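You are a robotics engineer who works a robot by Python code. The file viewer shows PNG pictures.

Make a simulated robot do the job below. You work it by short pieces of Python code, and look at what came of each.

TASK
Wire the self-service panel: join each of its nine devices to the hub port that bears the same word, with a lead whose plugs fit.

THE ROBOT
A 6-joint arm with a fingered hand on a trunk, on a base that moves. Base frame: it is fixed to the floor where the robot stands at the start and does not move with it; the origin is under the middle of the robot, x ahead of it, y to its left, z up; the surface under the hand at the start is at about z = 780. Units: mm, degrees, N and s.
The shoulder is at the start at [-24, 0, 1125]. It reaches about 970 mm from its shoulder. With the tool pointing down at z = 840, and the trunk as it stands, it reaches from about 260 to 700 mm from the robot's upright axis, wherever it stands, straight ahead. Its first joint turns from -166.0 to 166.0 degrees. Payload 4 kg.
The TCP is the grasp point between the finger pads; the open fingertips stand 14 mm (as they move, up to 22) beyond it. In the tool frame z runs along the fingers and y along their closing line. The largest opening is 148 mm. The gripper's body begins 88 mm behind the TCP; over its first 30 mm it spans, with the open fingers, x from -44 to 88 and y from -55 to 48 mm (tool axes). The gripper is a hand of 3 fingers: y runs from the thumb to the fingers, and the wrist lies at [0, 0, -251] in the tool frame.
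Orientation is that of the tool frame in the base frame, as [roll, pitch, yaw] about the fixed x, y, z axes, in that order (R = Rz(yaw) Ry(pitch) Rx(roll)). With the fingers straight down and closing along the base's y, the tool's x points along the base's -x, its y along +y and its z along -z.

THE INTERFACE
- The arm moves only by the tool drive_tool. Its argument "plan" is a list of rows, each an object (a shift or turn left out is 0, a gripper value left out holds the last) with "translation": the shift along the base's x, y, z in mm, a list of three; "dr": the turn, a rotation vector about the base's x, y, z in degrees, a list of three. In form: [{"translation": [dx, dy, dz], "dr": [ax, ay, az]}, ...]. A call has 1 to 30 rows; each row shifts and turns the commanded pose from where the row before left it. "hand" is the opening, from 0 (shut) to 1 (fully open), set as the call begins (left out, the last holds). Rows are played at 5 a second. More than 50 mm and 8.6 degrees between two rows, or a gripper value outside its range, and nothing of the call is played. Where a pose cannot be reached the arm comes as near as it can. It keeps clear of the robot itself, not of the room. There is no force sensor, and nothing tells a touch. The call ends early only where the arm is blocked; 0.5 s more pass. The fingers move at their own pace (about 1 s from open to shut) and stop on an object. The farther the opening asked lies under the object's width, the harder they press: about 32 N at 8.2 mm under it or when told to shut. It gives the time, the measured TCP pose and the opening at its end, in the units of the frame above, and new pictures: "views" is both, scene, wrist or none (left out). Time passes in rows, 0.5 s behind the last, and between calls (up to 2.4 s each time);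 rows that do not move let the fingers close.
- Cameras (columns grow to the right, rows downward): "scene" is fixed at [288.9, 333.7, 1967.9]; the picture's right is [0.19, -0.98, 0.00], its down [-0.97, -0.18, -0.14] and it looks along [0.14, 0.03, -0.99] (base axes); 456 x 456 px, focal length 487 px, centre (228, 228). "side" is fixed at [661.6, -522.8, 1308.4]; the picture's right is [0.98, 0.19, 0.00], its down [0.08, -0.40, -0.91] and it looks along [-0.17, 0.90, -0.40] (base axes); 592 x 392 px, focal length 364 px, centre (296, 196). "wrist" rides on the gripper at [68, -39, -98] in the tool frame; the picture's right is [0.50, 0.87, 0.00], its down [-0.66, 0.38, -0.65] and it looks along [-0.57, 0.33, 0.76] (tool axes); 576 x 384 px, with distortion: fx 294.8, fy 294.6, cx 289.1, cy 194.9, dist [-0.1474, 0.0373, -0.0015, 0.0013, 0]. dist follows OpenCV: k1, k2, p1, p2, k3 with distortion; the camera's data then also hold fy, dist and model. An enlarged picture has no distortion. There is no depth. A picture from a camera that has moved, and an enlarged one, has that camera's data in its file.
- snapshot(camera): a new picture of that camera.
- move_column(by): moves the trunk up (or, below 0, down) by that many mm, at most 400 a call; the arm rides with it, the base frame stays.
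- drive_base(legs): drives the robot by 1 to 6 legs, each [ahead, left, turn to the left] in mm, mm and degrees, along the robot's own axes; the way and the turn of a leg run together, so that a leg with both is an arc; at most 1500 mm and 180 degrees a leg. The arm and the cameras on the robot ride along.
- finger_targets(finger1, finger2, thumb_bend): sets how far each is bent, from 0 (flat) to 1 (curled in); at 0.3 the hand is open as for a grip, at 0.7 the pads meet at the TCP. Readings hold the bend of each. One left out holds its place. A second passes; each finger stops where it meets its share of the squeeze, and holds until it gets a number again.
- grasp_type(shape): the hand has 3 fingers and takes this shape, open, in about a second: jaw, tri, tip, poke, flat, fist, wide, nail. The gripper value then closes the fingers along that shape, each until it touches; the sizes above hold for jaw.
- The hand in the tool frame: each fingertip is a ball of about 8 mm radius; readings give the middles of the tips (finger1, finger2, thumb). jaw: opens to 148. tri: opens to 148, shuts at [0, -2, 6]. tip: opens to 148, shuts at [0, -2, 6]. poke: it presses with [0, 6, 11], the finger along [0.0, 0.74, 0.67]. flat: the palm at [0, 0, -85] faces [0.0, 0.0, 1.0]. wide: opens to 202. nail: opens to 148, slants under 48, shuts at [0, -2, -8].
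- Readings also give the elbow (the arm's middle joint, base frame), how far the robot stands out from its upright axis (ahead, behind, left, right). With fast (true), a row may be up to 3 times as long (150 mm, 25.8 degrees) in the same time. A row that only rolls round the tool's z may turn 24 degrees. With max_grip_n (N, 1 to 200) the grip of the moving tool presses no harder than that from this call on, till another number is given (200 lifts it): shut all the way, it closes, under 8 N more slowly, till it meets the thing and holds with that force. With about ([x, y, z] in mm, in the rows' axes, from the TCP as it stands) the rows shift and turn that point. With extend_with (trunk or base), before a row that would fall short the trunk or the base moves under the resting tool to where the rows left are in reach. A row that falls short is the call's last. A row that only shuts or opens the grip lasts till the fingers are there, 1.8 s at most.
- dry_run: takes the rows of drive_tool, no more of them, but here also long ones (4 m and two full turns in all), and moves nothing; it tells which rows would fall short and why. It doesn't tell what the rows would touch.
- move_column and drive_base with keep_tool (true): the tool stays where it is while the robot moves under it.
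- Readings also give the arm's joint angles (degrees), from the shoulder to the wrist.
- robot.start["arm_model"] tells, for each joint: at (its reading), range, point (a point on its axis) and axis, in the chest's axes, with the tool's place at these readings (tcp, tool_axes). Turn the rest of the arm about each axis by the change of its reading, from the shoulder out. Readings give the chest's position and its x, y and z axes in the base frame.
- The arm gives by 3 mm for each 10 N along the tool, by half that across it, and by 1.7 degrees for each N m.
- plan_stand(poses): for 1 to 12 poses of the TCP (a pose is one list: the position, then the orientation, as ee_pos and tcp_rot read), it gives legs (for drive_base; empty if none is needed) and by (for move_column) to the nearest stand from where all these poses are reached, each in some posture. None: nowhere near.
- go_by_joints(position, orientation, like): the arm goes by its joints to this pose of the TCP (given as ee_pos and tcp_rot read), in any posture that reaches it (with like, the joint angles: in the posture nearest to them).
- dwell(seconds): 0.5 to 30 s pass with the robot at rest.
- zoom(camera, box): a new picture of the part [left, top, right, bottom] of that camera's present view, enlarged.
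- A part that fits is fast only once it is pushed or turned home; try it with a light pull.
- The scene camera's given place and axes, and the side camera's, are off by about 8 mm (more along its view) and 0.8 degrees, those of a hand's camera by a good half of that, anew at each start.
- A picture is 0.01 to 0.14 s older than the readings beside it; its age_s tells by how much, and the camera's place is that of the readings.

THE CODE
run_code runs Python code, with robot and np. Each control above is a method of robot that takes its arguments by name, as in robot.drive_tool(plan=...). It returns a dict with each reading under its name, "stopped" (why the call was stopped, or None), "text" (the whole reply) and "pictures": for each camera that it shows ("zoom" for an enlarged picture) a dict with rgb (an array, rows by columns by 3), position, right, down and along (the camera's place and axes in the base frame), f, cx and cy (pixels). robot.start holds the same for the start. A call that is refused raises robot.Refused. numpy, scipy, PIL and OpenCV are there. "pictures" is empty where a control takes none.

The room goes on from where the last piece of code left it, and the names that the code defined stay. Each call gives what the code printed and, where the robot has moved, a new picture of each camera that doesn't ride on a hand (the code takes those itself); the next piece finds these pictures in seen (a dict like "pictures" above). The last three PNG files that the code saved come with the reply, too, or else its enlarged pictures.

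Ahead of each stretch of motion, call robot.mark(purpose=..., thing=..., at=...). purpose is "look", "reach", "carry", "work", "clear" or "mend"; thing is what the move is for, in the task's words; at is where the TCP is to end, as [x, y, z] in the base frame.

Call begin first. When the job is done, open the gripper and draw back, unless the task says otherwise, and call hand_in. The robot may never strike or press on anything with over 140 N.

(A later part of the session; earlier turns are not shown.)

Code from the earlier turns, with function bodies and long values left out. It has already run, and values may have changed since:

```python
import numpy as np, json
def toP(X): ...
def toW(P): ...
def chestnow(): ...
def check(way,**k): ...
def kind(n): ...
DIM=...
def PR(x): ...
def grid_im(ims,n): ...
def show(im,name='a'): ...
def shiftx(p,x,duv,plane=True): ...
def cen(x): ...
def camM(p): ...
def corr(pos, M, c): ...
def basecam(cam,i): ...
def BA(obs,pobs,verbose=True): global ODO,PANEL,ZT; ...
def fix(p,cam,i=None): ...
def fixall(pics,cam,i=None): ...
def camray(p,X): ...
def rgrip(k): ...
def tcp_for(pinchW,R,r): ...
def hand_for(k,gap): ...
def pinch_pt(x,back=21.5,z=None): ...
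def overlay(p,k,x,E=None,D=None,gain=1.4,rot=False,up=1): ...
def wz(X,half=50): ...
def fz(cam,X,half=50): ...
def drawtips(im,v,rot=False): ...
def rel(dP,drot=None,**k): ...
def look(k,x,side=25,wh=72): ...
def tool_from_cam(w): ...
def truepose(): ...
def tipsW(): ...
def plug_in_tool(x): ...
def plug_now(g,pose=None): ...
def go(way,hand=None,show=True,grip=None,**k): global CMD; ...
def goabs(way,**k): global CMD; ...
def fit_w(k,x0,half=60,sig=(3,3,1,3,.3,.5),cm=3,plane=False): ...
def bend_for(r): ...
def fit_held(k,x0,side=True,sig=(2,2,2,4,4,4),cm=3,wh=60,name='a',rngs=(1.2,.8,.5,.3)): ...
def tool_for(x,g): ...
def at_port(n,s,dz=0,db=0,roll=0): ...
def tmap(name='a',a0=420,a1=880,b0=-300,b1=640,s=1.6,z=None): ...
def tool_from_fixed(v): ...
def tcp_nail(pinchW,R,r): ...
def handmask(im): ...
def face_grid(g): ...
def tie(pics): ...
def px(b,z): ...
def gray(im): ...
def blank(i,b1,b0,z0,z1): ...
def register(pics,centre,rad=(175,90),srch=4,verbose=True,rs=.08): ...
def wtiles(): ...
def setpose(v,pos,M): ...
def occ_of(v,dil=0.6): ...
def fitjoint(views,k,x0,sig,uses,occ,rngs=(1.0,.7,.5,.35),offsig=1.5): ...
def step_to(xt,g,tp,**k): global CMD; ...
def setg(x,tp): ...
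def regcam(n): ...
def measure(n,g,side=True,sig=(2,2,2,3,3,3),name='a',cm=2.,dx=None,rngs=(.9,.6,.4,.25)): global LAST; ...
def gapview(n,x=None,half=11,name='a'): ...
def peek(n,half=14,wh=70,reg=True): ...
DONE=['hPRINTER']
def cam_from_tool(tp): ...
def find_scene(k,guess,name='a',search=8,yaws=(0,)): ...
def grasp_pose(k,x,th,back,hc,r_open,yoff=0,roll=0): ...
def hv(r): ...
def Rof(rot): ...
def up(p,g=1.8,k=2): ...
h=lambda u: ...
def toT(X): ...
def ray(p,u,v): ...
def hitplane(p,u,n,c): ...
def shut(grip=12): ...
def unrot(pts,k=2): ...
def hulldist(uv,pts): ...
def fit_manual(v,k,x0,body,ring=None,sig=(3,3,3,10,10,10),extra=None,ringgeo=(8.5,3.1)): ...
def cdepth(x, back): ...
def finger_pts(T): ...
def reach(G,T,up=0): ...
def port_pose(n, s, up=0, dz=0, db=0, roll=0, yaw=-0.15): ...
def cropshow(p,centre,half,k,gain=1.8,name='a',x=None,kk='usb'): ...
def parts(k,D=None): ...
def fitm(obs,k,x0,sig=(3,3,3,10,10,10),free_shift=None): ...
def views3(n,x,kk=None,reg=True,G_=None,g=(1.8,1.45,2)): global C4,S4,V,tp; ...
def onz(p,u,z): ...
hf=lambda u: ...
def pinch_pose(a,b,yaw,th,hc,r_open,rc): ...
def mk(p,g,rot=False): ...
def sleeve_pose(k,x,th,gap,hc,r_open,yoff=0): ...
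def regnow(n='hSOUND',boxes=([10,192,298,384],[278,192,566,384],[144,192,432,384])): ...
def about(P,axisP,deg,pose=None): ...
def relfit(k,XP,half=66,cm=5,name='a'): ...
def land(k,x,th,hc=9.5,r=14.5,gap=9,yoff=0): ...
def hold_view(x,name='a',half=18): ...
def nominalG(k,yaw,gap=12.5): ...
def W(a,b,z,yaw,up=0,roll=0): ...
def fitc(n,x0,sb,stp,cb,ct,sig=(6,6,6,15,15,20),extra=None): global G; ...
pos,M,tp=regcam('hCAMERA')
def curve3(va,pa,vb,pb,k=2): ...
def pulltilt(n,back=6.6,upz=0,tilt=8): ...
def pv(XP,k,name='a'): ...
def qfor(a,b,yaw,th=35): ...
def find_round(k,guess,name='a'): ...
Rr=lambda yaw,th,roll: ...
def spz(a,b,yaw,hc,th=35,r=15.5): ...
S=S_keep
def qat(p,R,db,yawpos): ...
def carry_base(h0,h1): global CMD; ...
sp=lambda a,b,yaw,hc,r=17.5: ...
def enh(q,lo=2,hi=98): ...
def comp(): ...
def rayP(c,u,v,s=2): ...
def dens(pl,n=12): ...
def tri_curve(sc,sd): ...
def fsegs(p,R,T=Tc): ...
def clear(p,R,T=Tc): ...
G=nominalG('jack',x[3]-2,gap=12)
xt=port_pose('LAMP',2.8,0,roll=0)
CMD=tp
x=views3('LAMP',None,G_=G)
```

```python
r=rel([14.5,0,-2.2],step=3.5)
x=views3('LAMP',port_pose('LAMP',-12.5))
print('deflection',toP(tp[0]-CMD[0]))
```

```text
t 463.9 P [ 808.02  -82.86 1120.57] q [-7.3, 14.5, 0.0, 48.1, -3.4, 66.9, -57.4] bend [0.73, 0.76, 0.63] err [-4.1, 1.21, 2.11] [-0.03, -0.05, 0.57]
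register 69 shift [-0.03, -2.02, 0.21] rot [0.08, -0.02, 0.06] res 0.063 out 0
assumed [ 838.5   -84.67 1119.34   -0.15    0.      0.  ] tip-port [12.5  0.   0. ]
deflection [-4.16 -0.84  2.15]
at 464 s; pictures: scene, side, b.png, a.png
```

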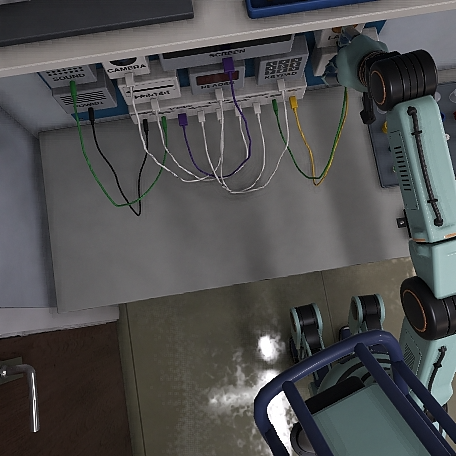

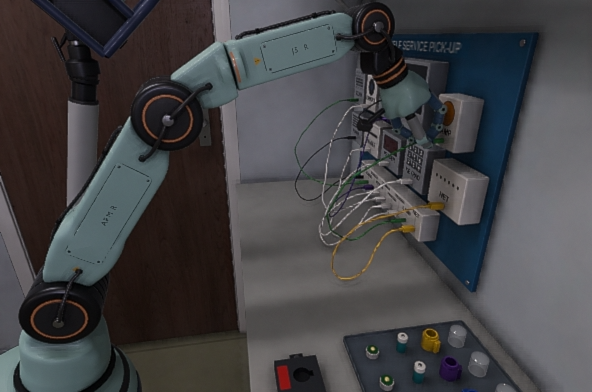

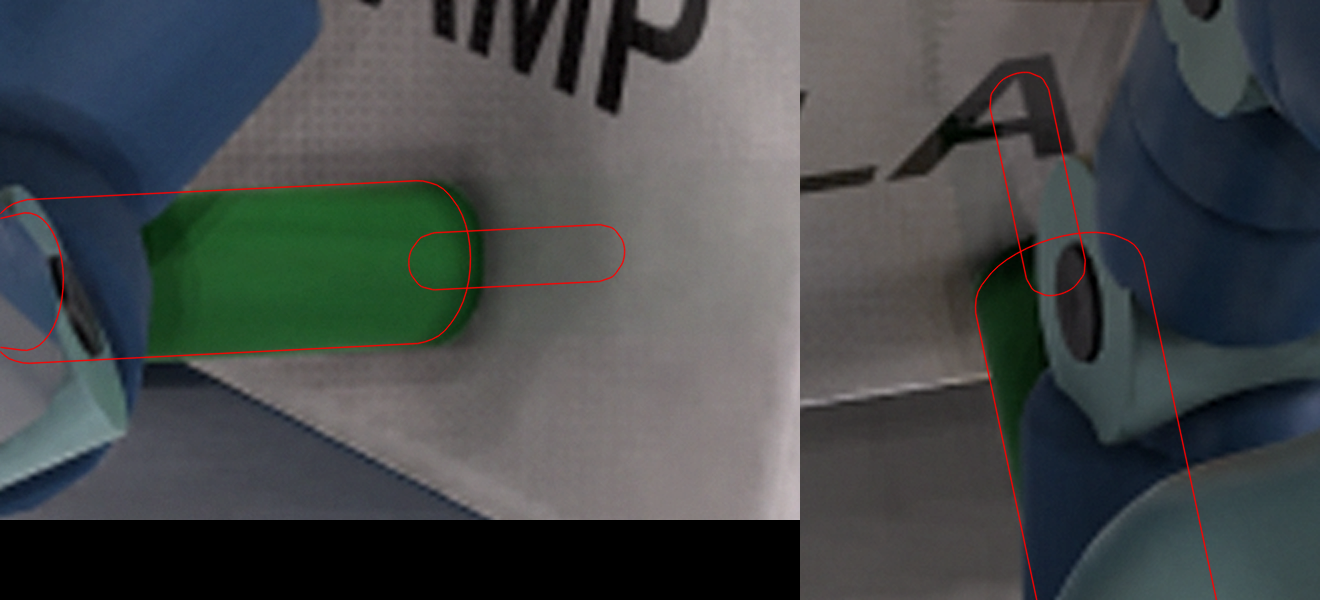

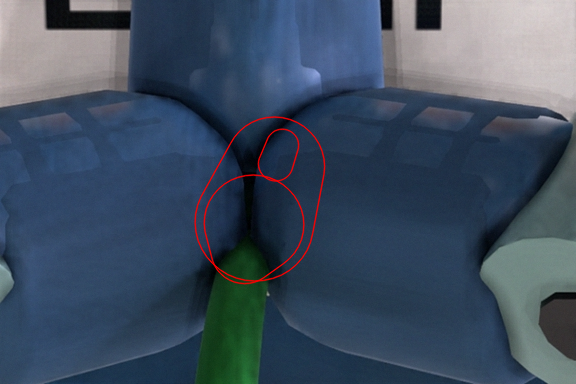

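```python
t_=pulltilt('LAMP',6.3,2.0,tilt=6)
```

```text
register 56 shift [-0.33, -2.62, 2.1] rot [0.08, 0.0, 0.04] res 0.067 out 0
tcp-cmd [ 1.05 -0.58  0.34]
at 465 s; pictures: scene, side, b.png
```

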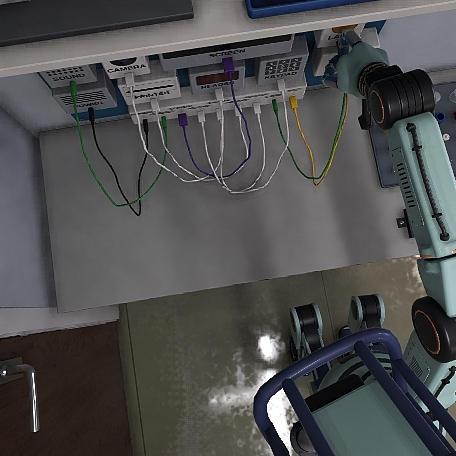

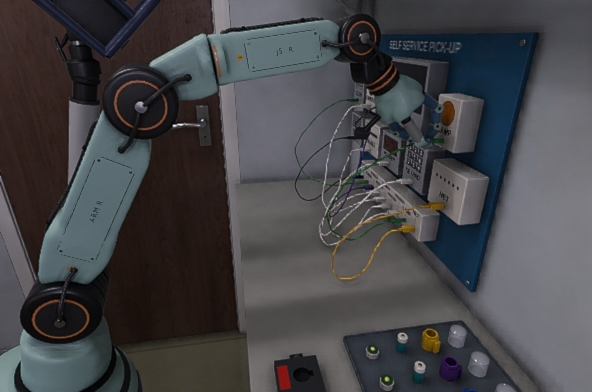

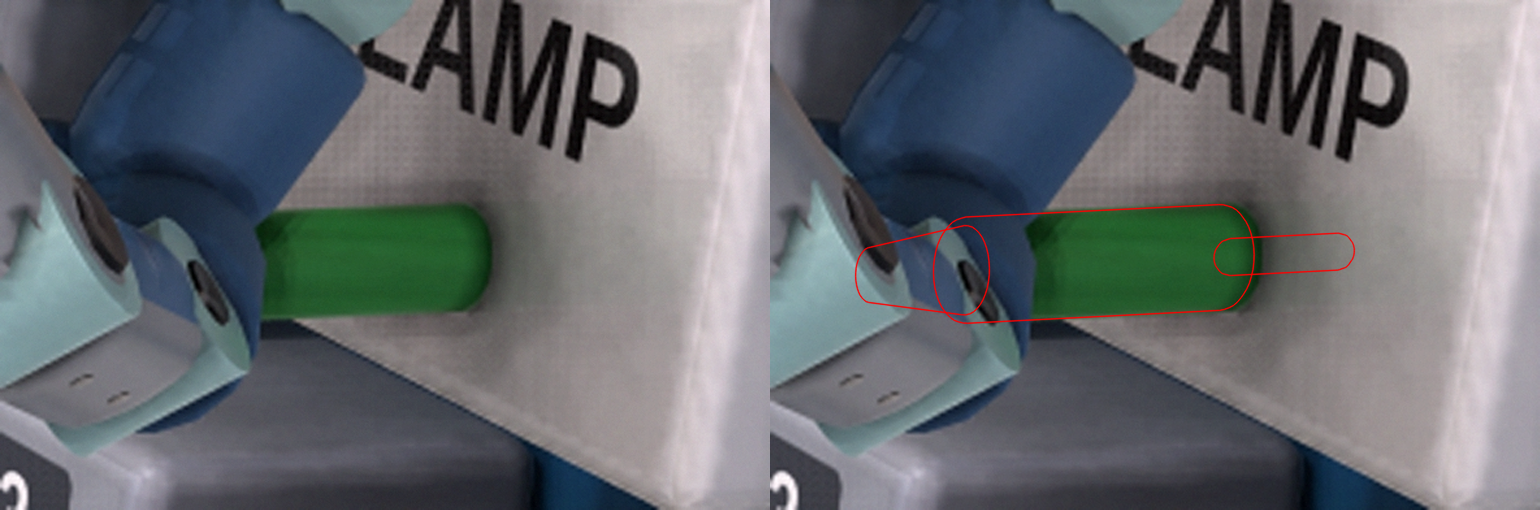

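```python
CMD=t_;DONE.append('LAMP')
p1=(CMD[0]+toW([-24,0,16]),CMD[1])
pf=(toW([625,-85,1165]),CMD[1])
print(np.round(check([p1,(toW([730,-85,1155]),CMD[1]),pf],step=35),1))
robot.mark(purpose='clear',thing='LAMP device plug',at=[float(v) for v in pf[0]])
r=go([p1],hand=hv(14.5),step=14)
r=go([(toW([735,-85,1155]),CMD[1])],step=28)
r=go([pf],hand=1.0,step=28)
print(r['stopped'],r['bend'])
```

```text
[[  -7.6    5.9   62.6   -4.7   54.8  -56.5    0.   792.7  -84.6 1131.8  621.6  -95.1 1315.1]
 [  -8.2    1.2   67.    -5.3   55.1  -55.8    0.   764.1  -84.8 1145.4  592.9  -95.2 1328.8]
 [  -9.    -3.7   72.2   -6.1   55.   -54.9    0.   733.1  -85.  1154.5  562.   -95.5 1337.8]
 [  -9.9   -8.6   77.6   -7.1   54.6  -53.7    0.   702.   -85.1 1159.2  530.9  -95.6 1342.5]
 [ -11.1  -13.5   82.7   -8.4   54.6  -52.4    0.   670.3  -85.1 1162.8  499.2  -95.6 1346.1]
 [ -12.6  -18.3   87.5   -9.9   54.8  -50.6    0.   638.1  -85.  1164.8  467.   -95.5 1348.1]
 [ -13.4  -20.3   89.4  -10.7   54.9  -49.8    0.   625.   -85.  1165.   453.9  -95.5 1348.3]]
t 466.0 P [ 782.02  -83.74 1137.54] q [-8.2, 4.3, 0.0, 63.9, -5.4, 55.2, -55.7] bend [0.72, 0.72, 0.6] err [-1.02, 0.92, 0.29] [-0.1, -0.05, 0.03]
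t 466.9 P [ 733.81  -84.98 1155.22] q [-9.4, -3.5, 0.0, 71.6, -6.7, 55.2, -54.4] bend [0.72, 0.72, 0.6] err [-1.19, 0.02, 0.22] [-0.1, -0.17, 0.0]
t 468.2 P [ 623.8   -85.5  1164.27] q [-13.9, -20.2, 0.0, 89.3, -11.3, 55.0, -49.2] bend [0.3, 0.3, 0.3] err [-1.2, -0.5, -0.73] [-0.02, -0.1, -0.03]
None [0.3, 0.3, 0.3]
at 468 s; pictures: scene, side
```

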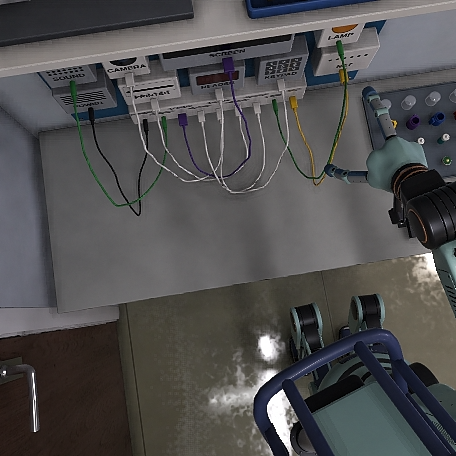

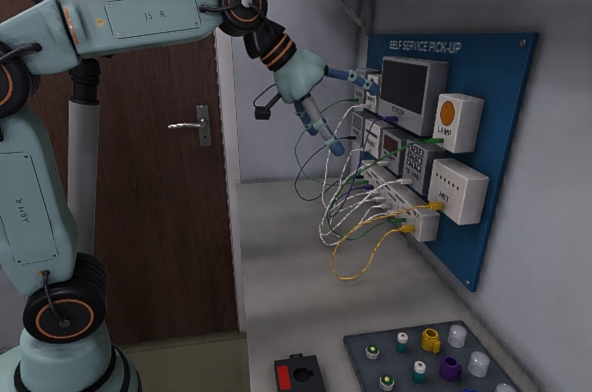

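```python
from PIL import Image, ImageDraw
p,R=truepose();print('tips',[np.round(toP(p+R@np.array(q_))).tolist() for q_ in S['fingertips']])
names=['POWER','SOUND','SCREEN','KEYPAD','CAMERA','PRINTER','READER','LAMP','NET']
def mosaic(cam,ns,name):
    tiles_=[]
    for n in ns:
        k=kind(n);xs=port_pose(n,-DIM[k]['tl']);t,R_=PR(xs);ctr=t-10*R_[:,0]
        v=fz(cam,ctr,16)
        o=overlay(v,k,xs,gain=1.5);im_=Image.fromarray(o)
        im_=im_.resize((440,int(440*o.shape[0]/o.shape[1])),3)
        ImageDraw.Draw(im_).text((4,4),n,fill=(255,255,0));tiles_.append(np.array(im_))
    rows_=[np.hstack(tiles_[i:i+3]) for i in range(0,9,3)]
    show(np.vstack(rows_),name)
mosaic('side',['h'+n for n in names],'a');mosaic('side',names,'b')
```

```text
tips [[593.0, -17.0, 1131.0], [687.0, -81.0, 1216.0], [604.0, -158.0, 1132.0]]
at 468 s; pictures: a.png, b.png
```

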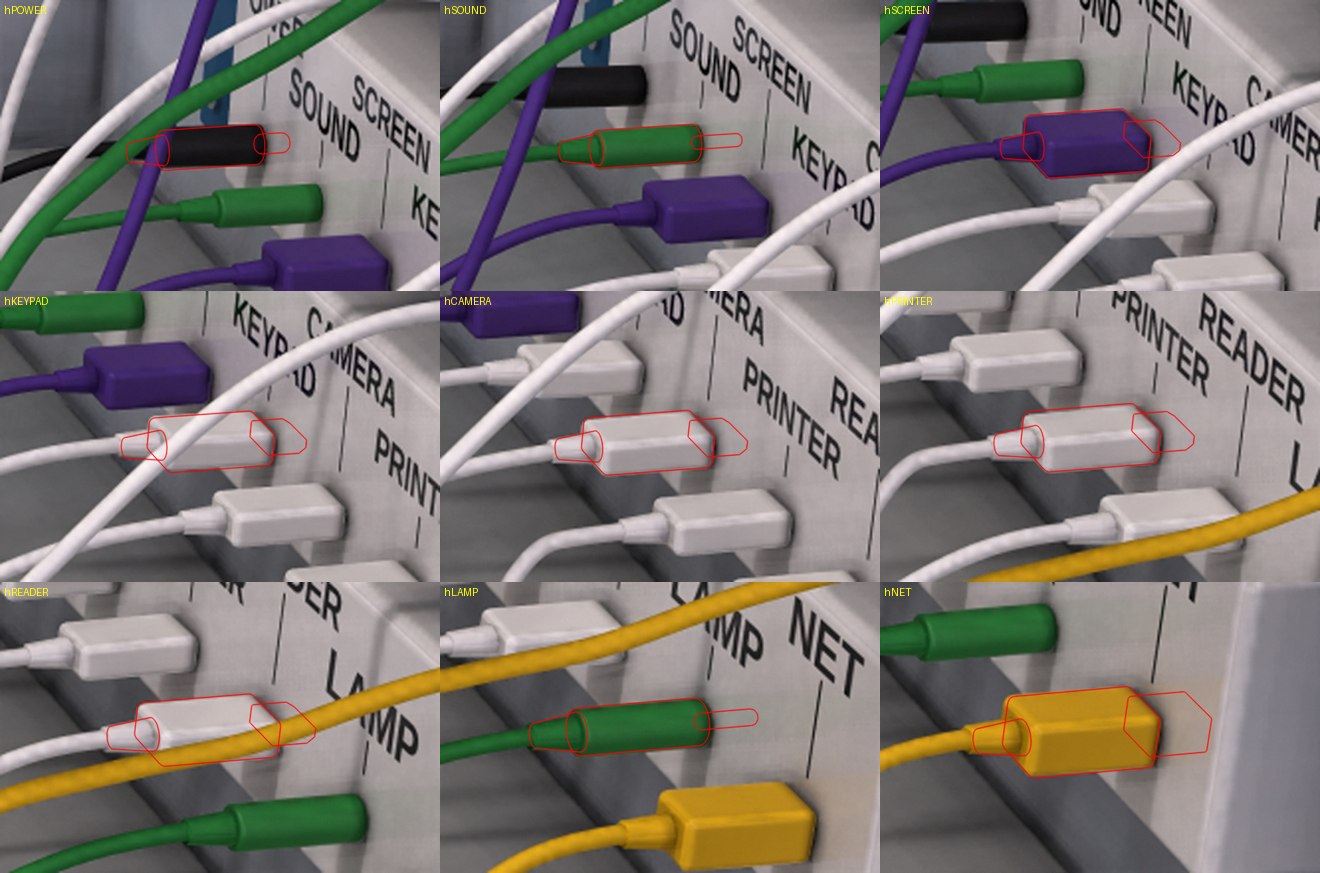

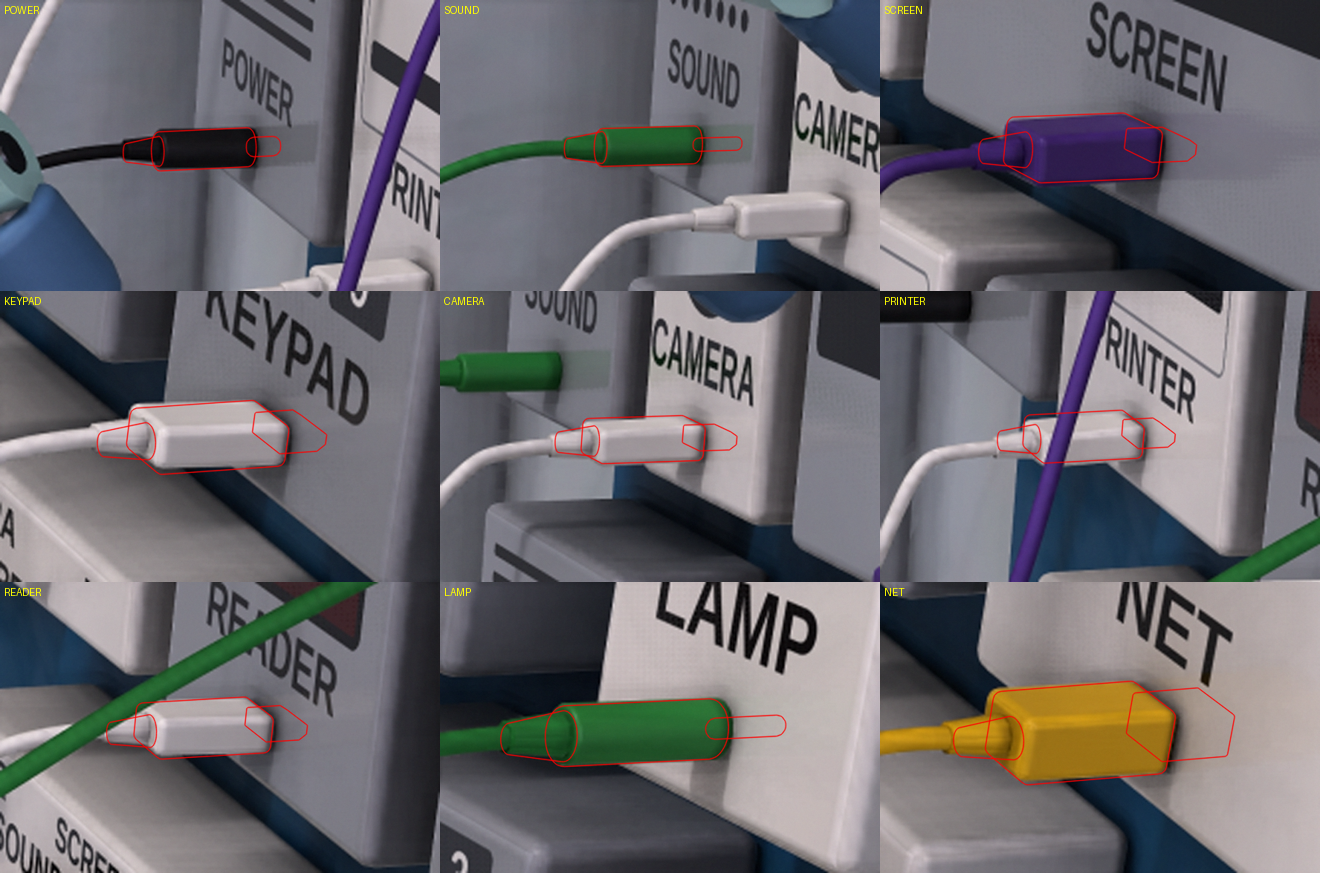

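```python
show(up(fz('scene',toW([770,170,950]),165),1.4,3)[150:1000],'a')
s0=robot.start['pictures'];n1=robot.snapshot(camera='scene')['pictures']['scene']['rgb'];n2=robot.snapshot(camera='side')['pictures']['side']['rgb']
im=np.zeros((456+392,1184,3),np.uint8);im[:456,:456]=s0['scene']['rgb'];im[:456,592:592+456]=n1
if 'side' in s0: im[456:,:592]=s0['side']['rgb']
im[456:,592:]=n2
show(np.clip(im*1.3,0,255).astype(np.uint8),'b')
mosaic('scene',['h'+n for n in names],'c')
```

```text
at 468 s; pictures: a.png, b.png, c.png
```

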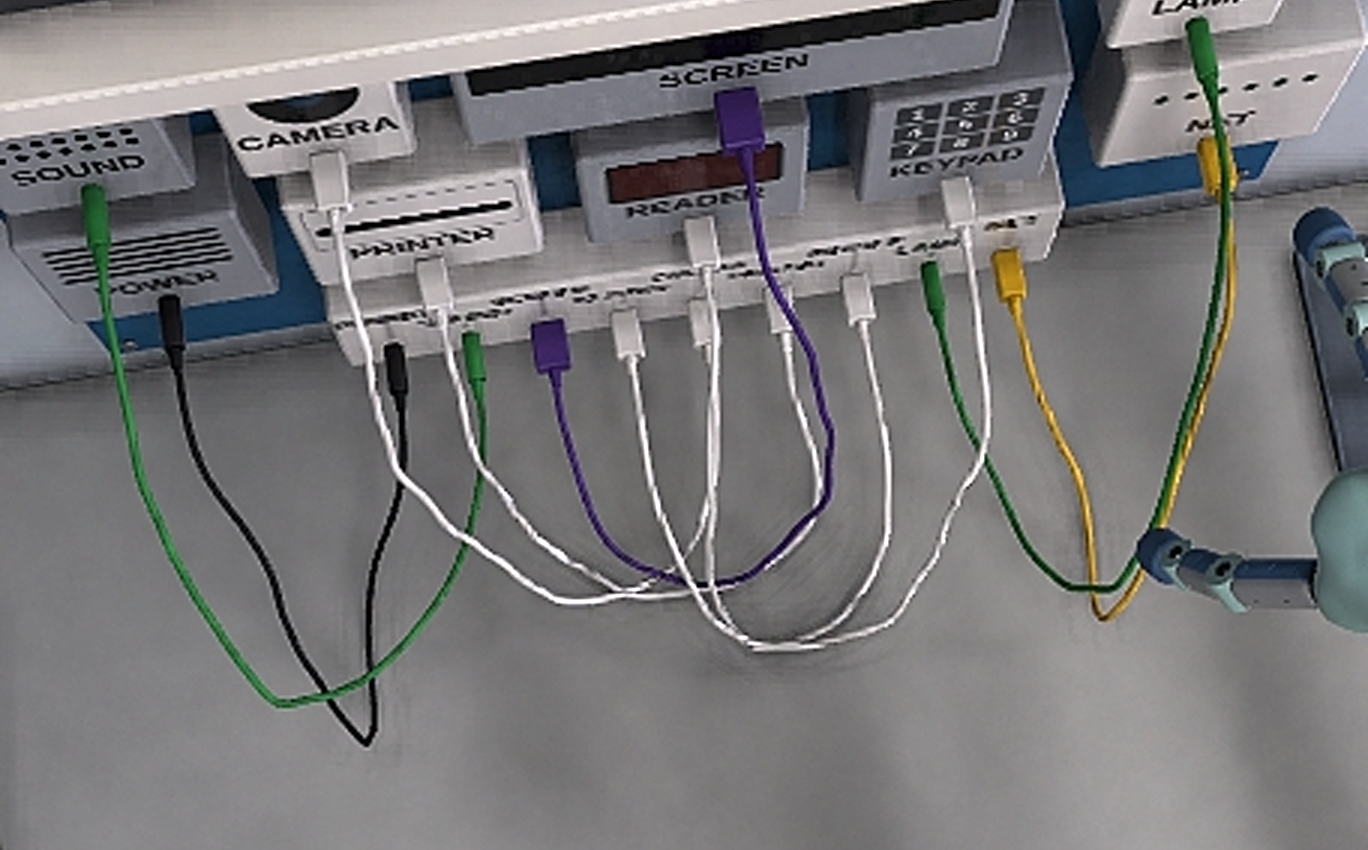

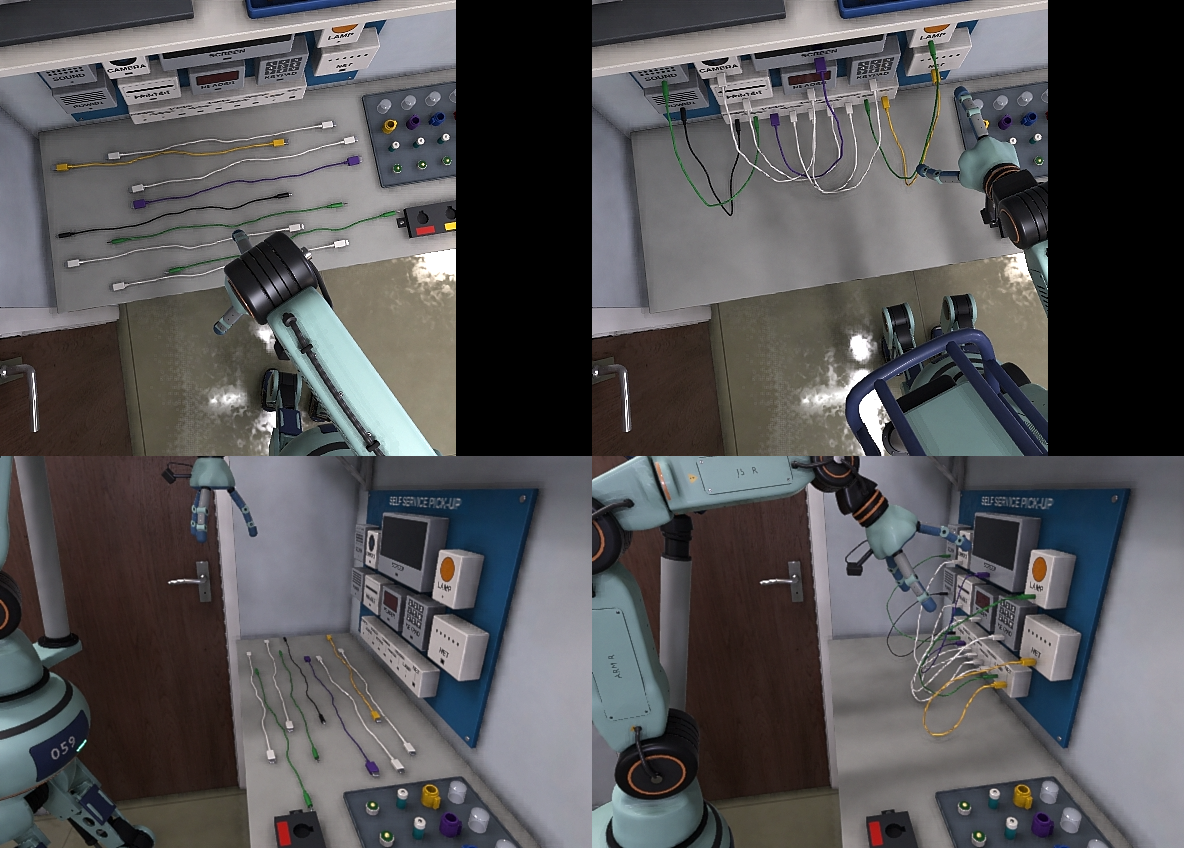

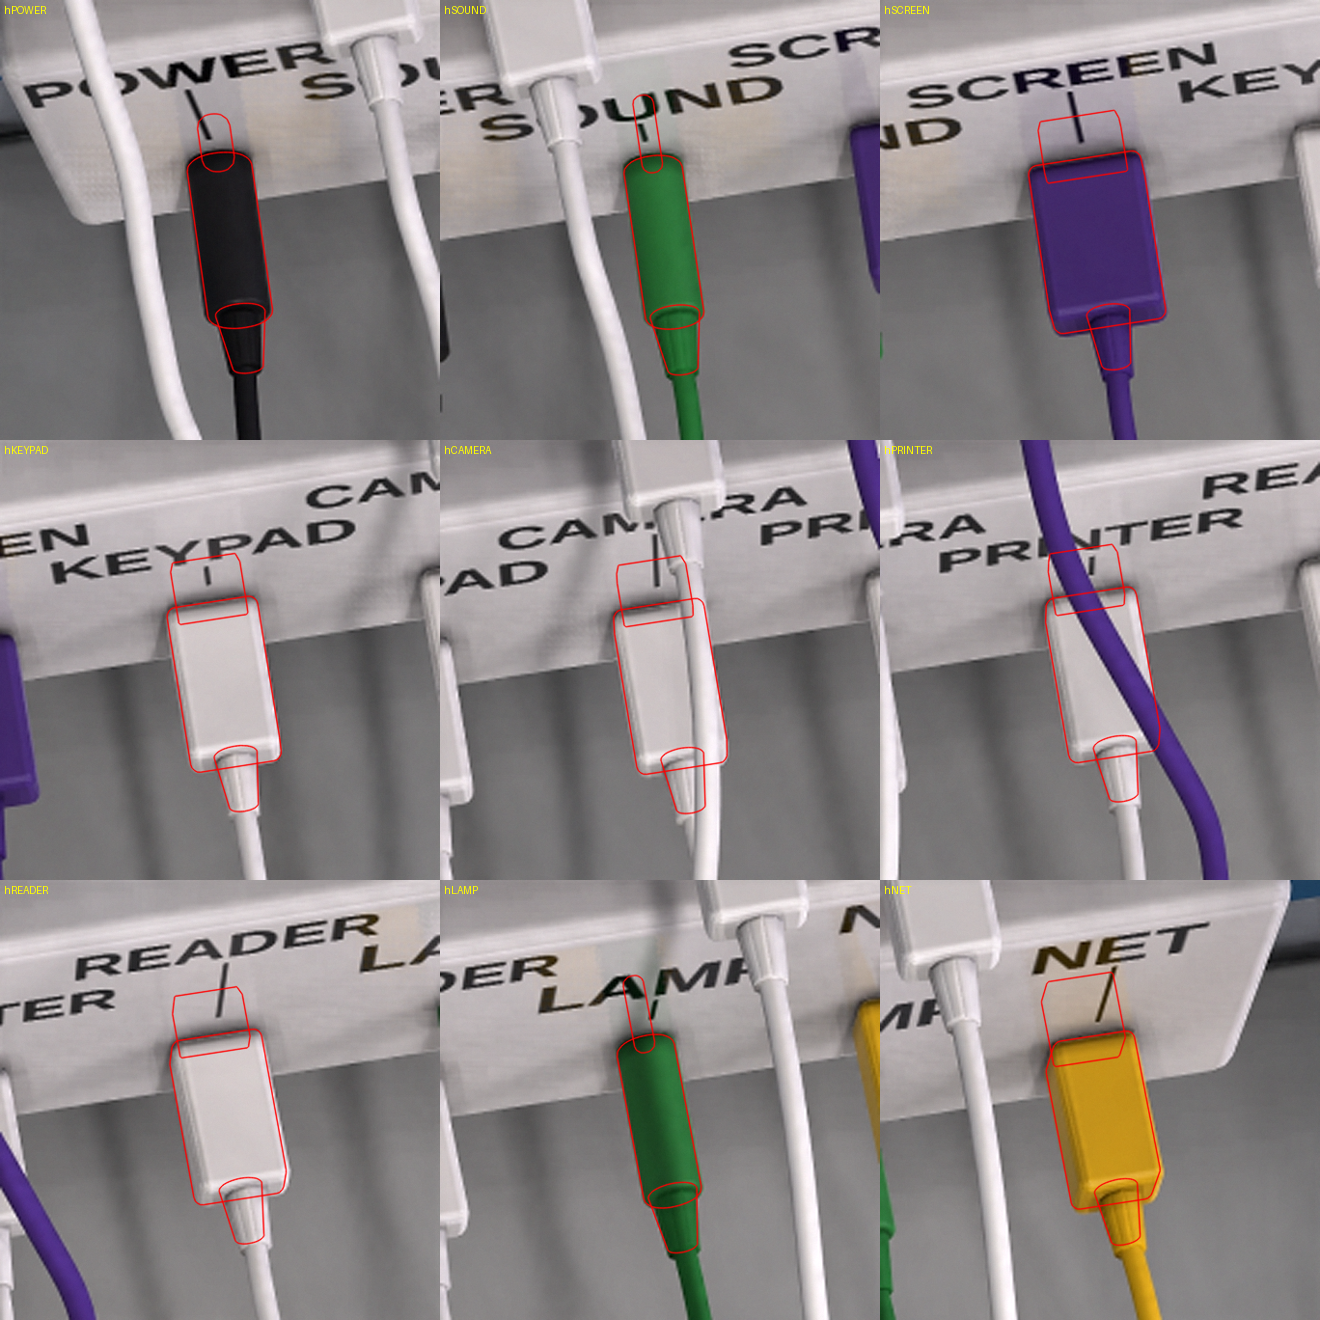

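Request:
hand_in()

```text
Handed in.
```

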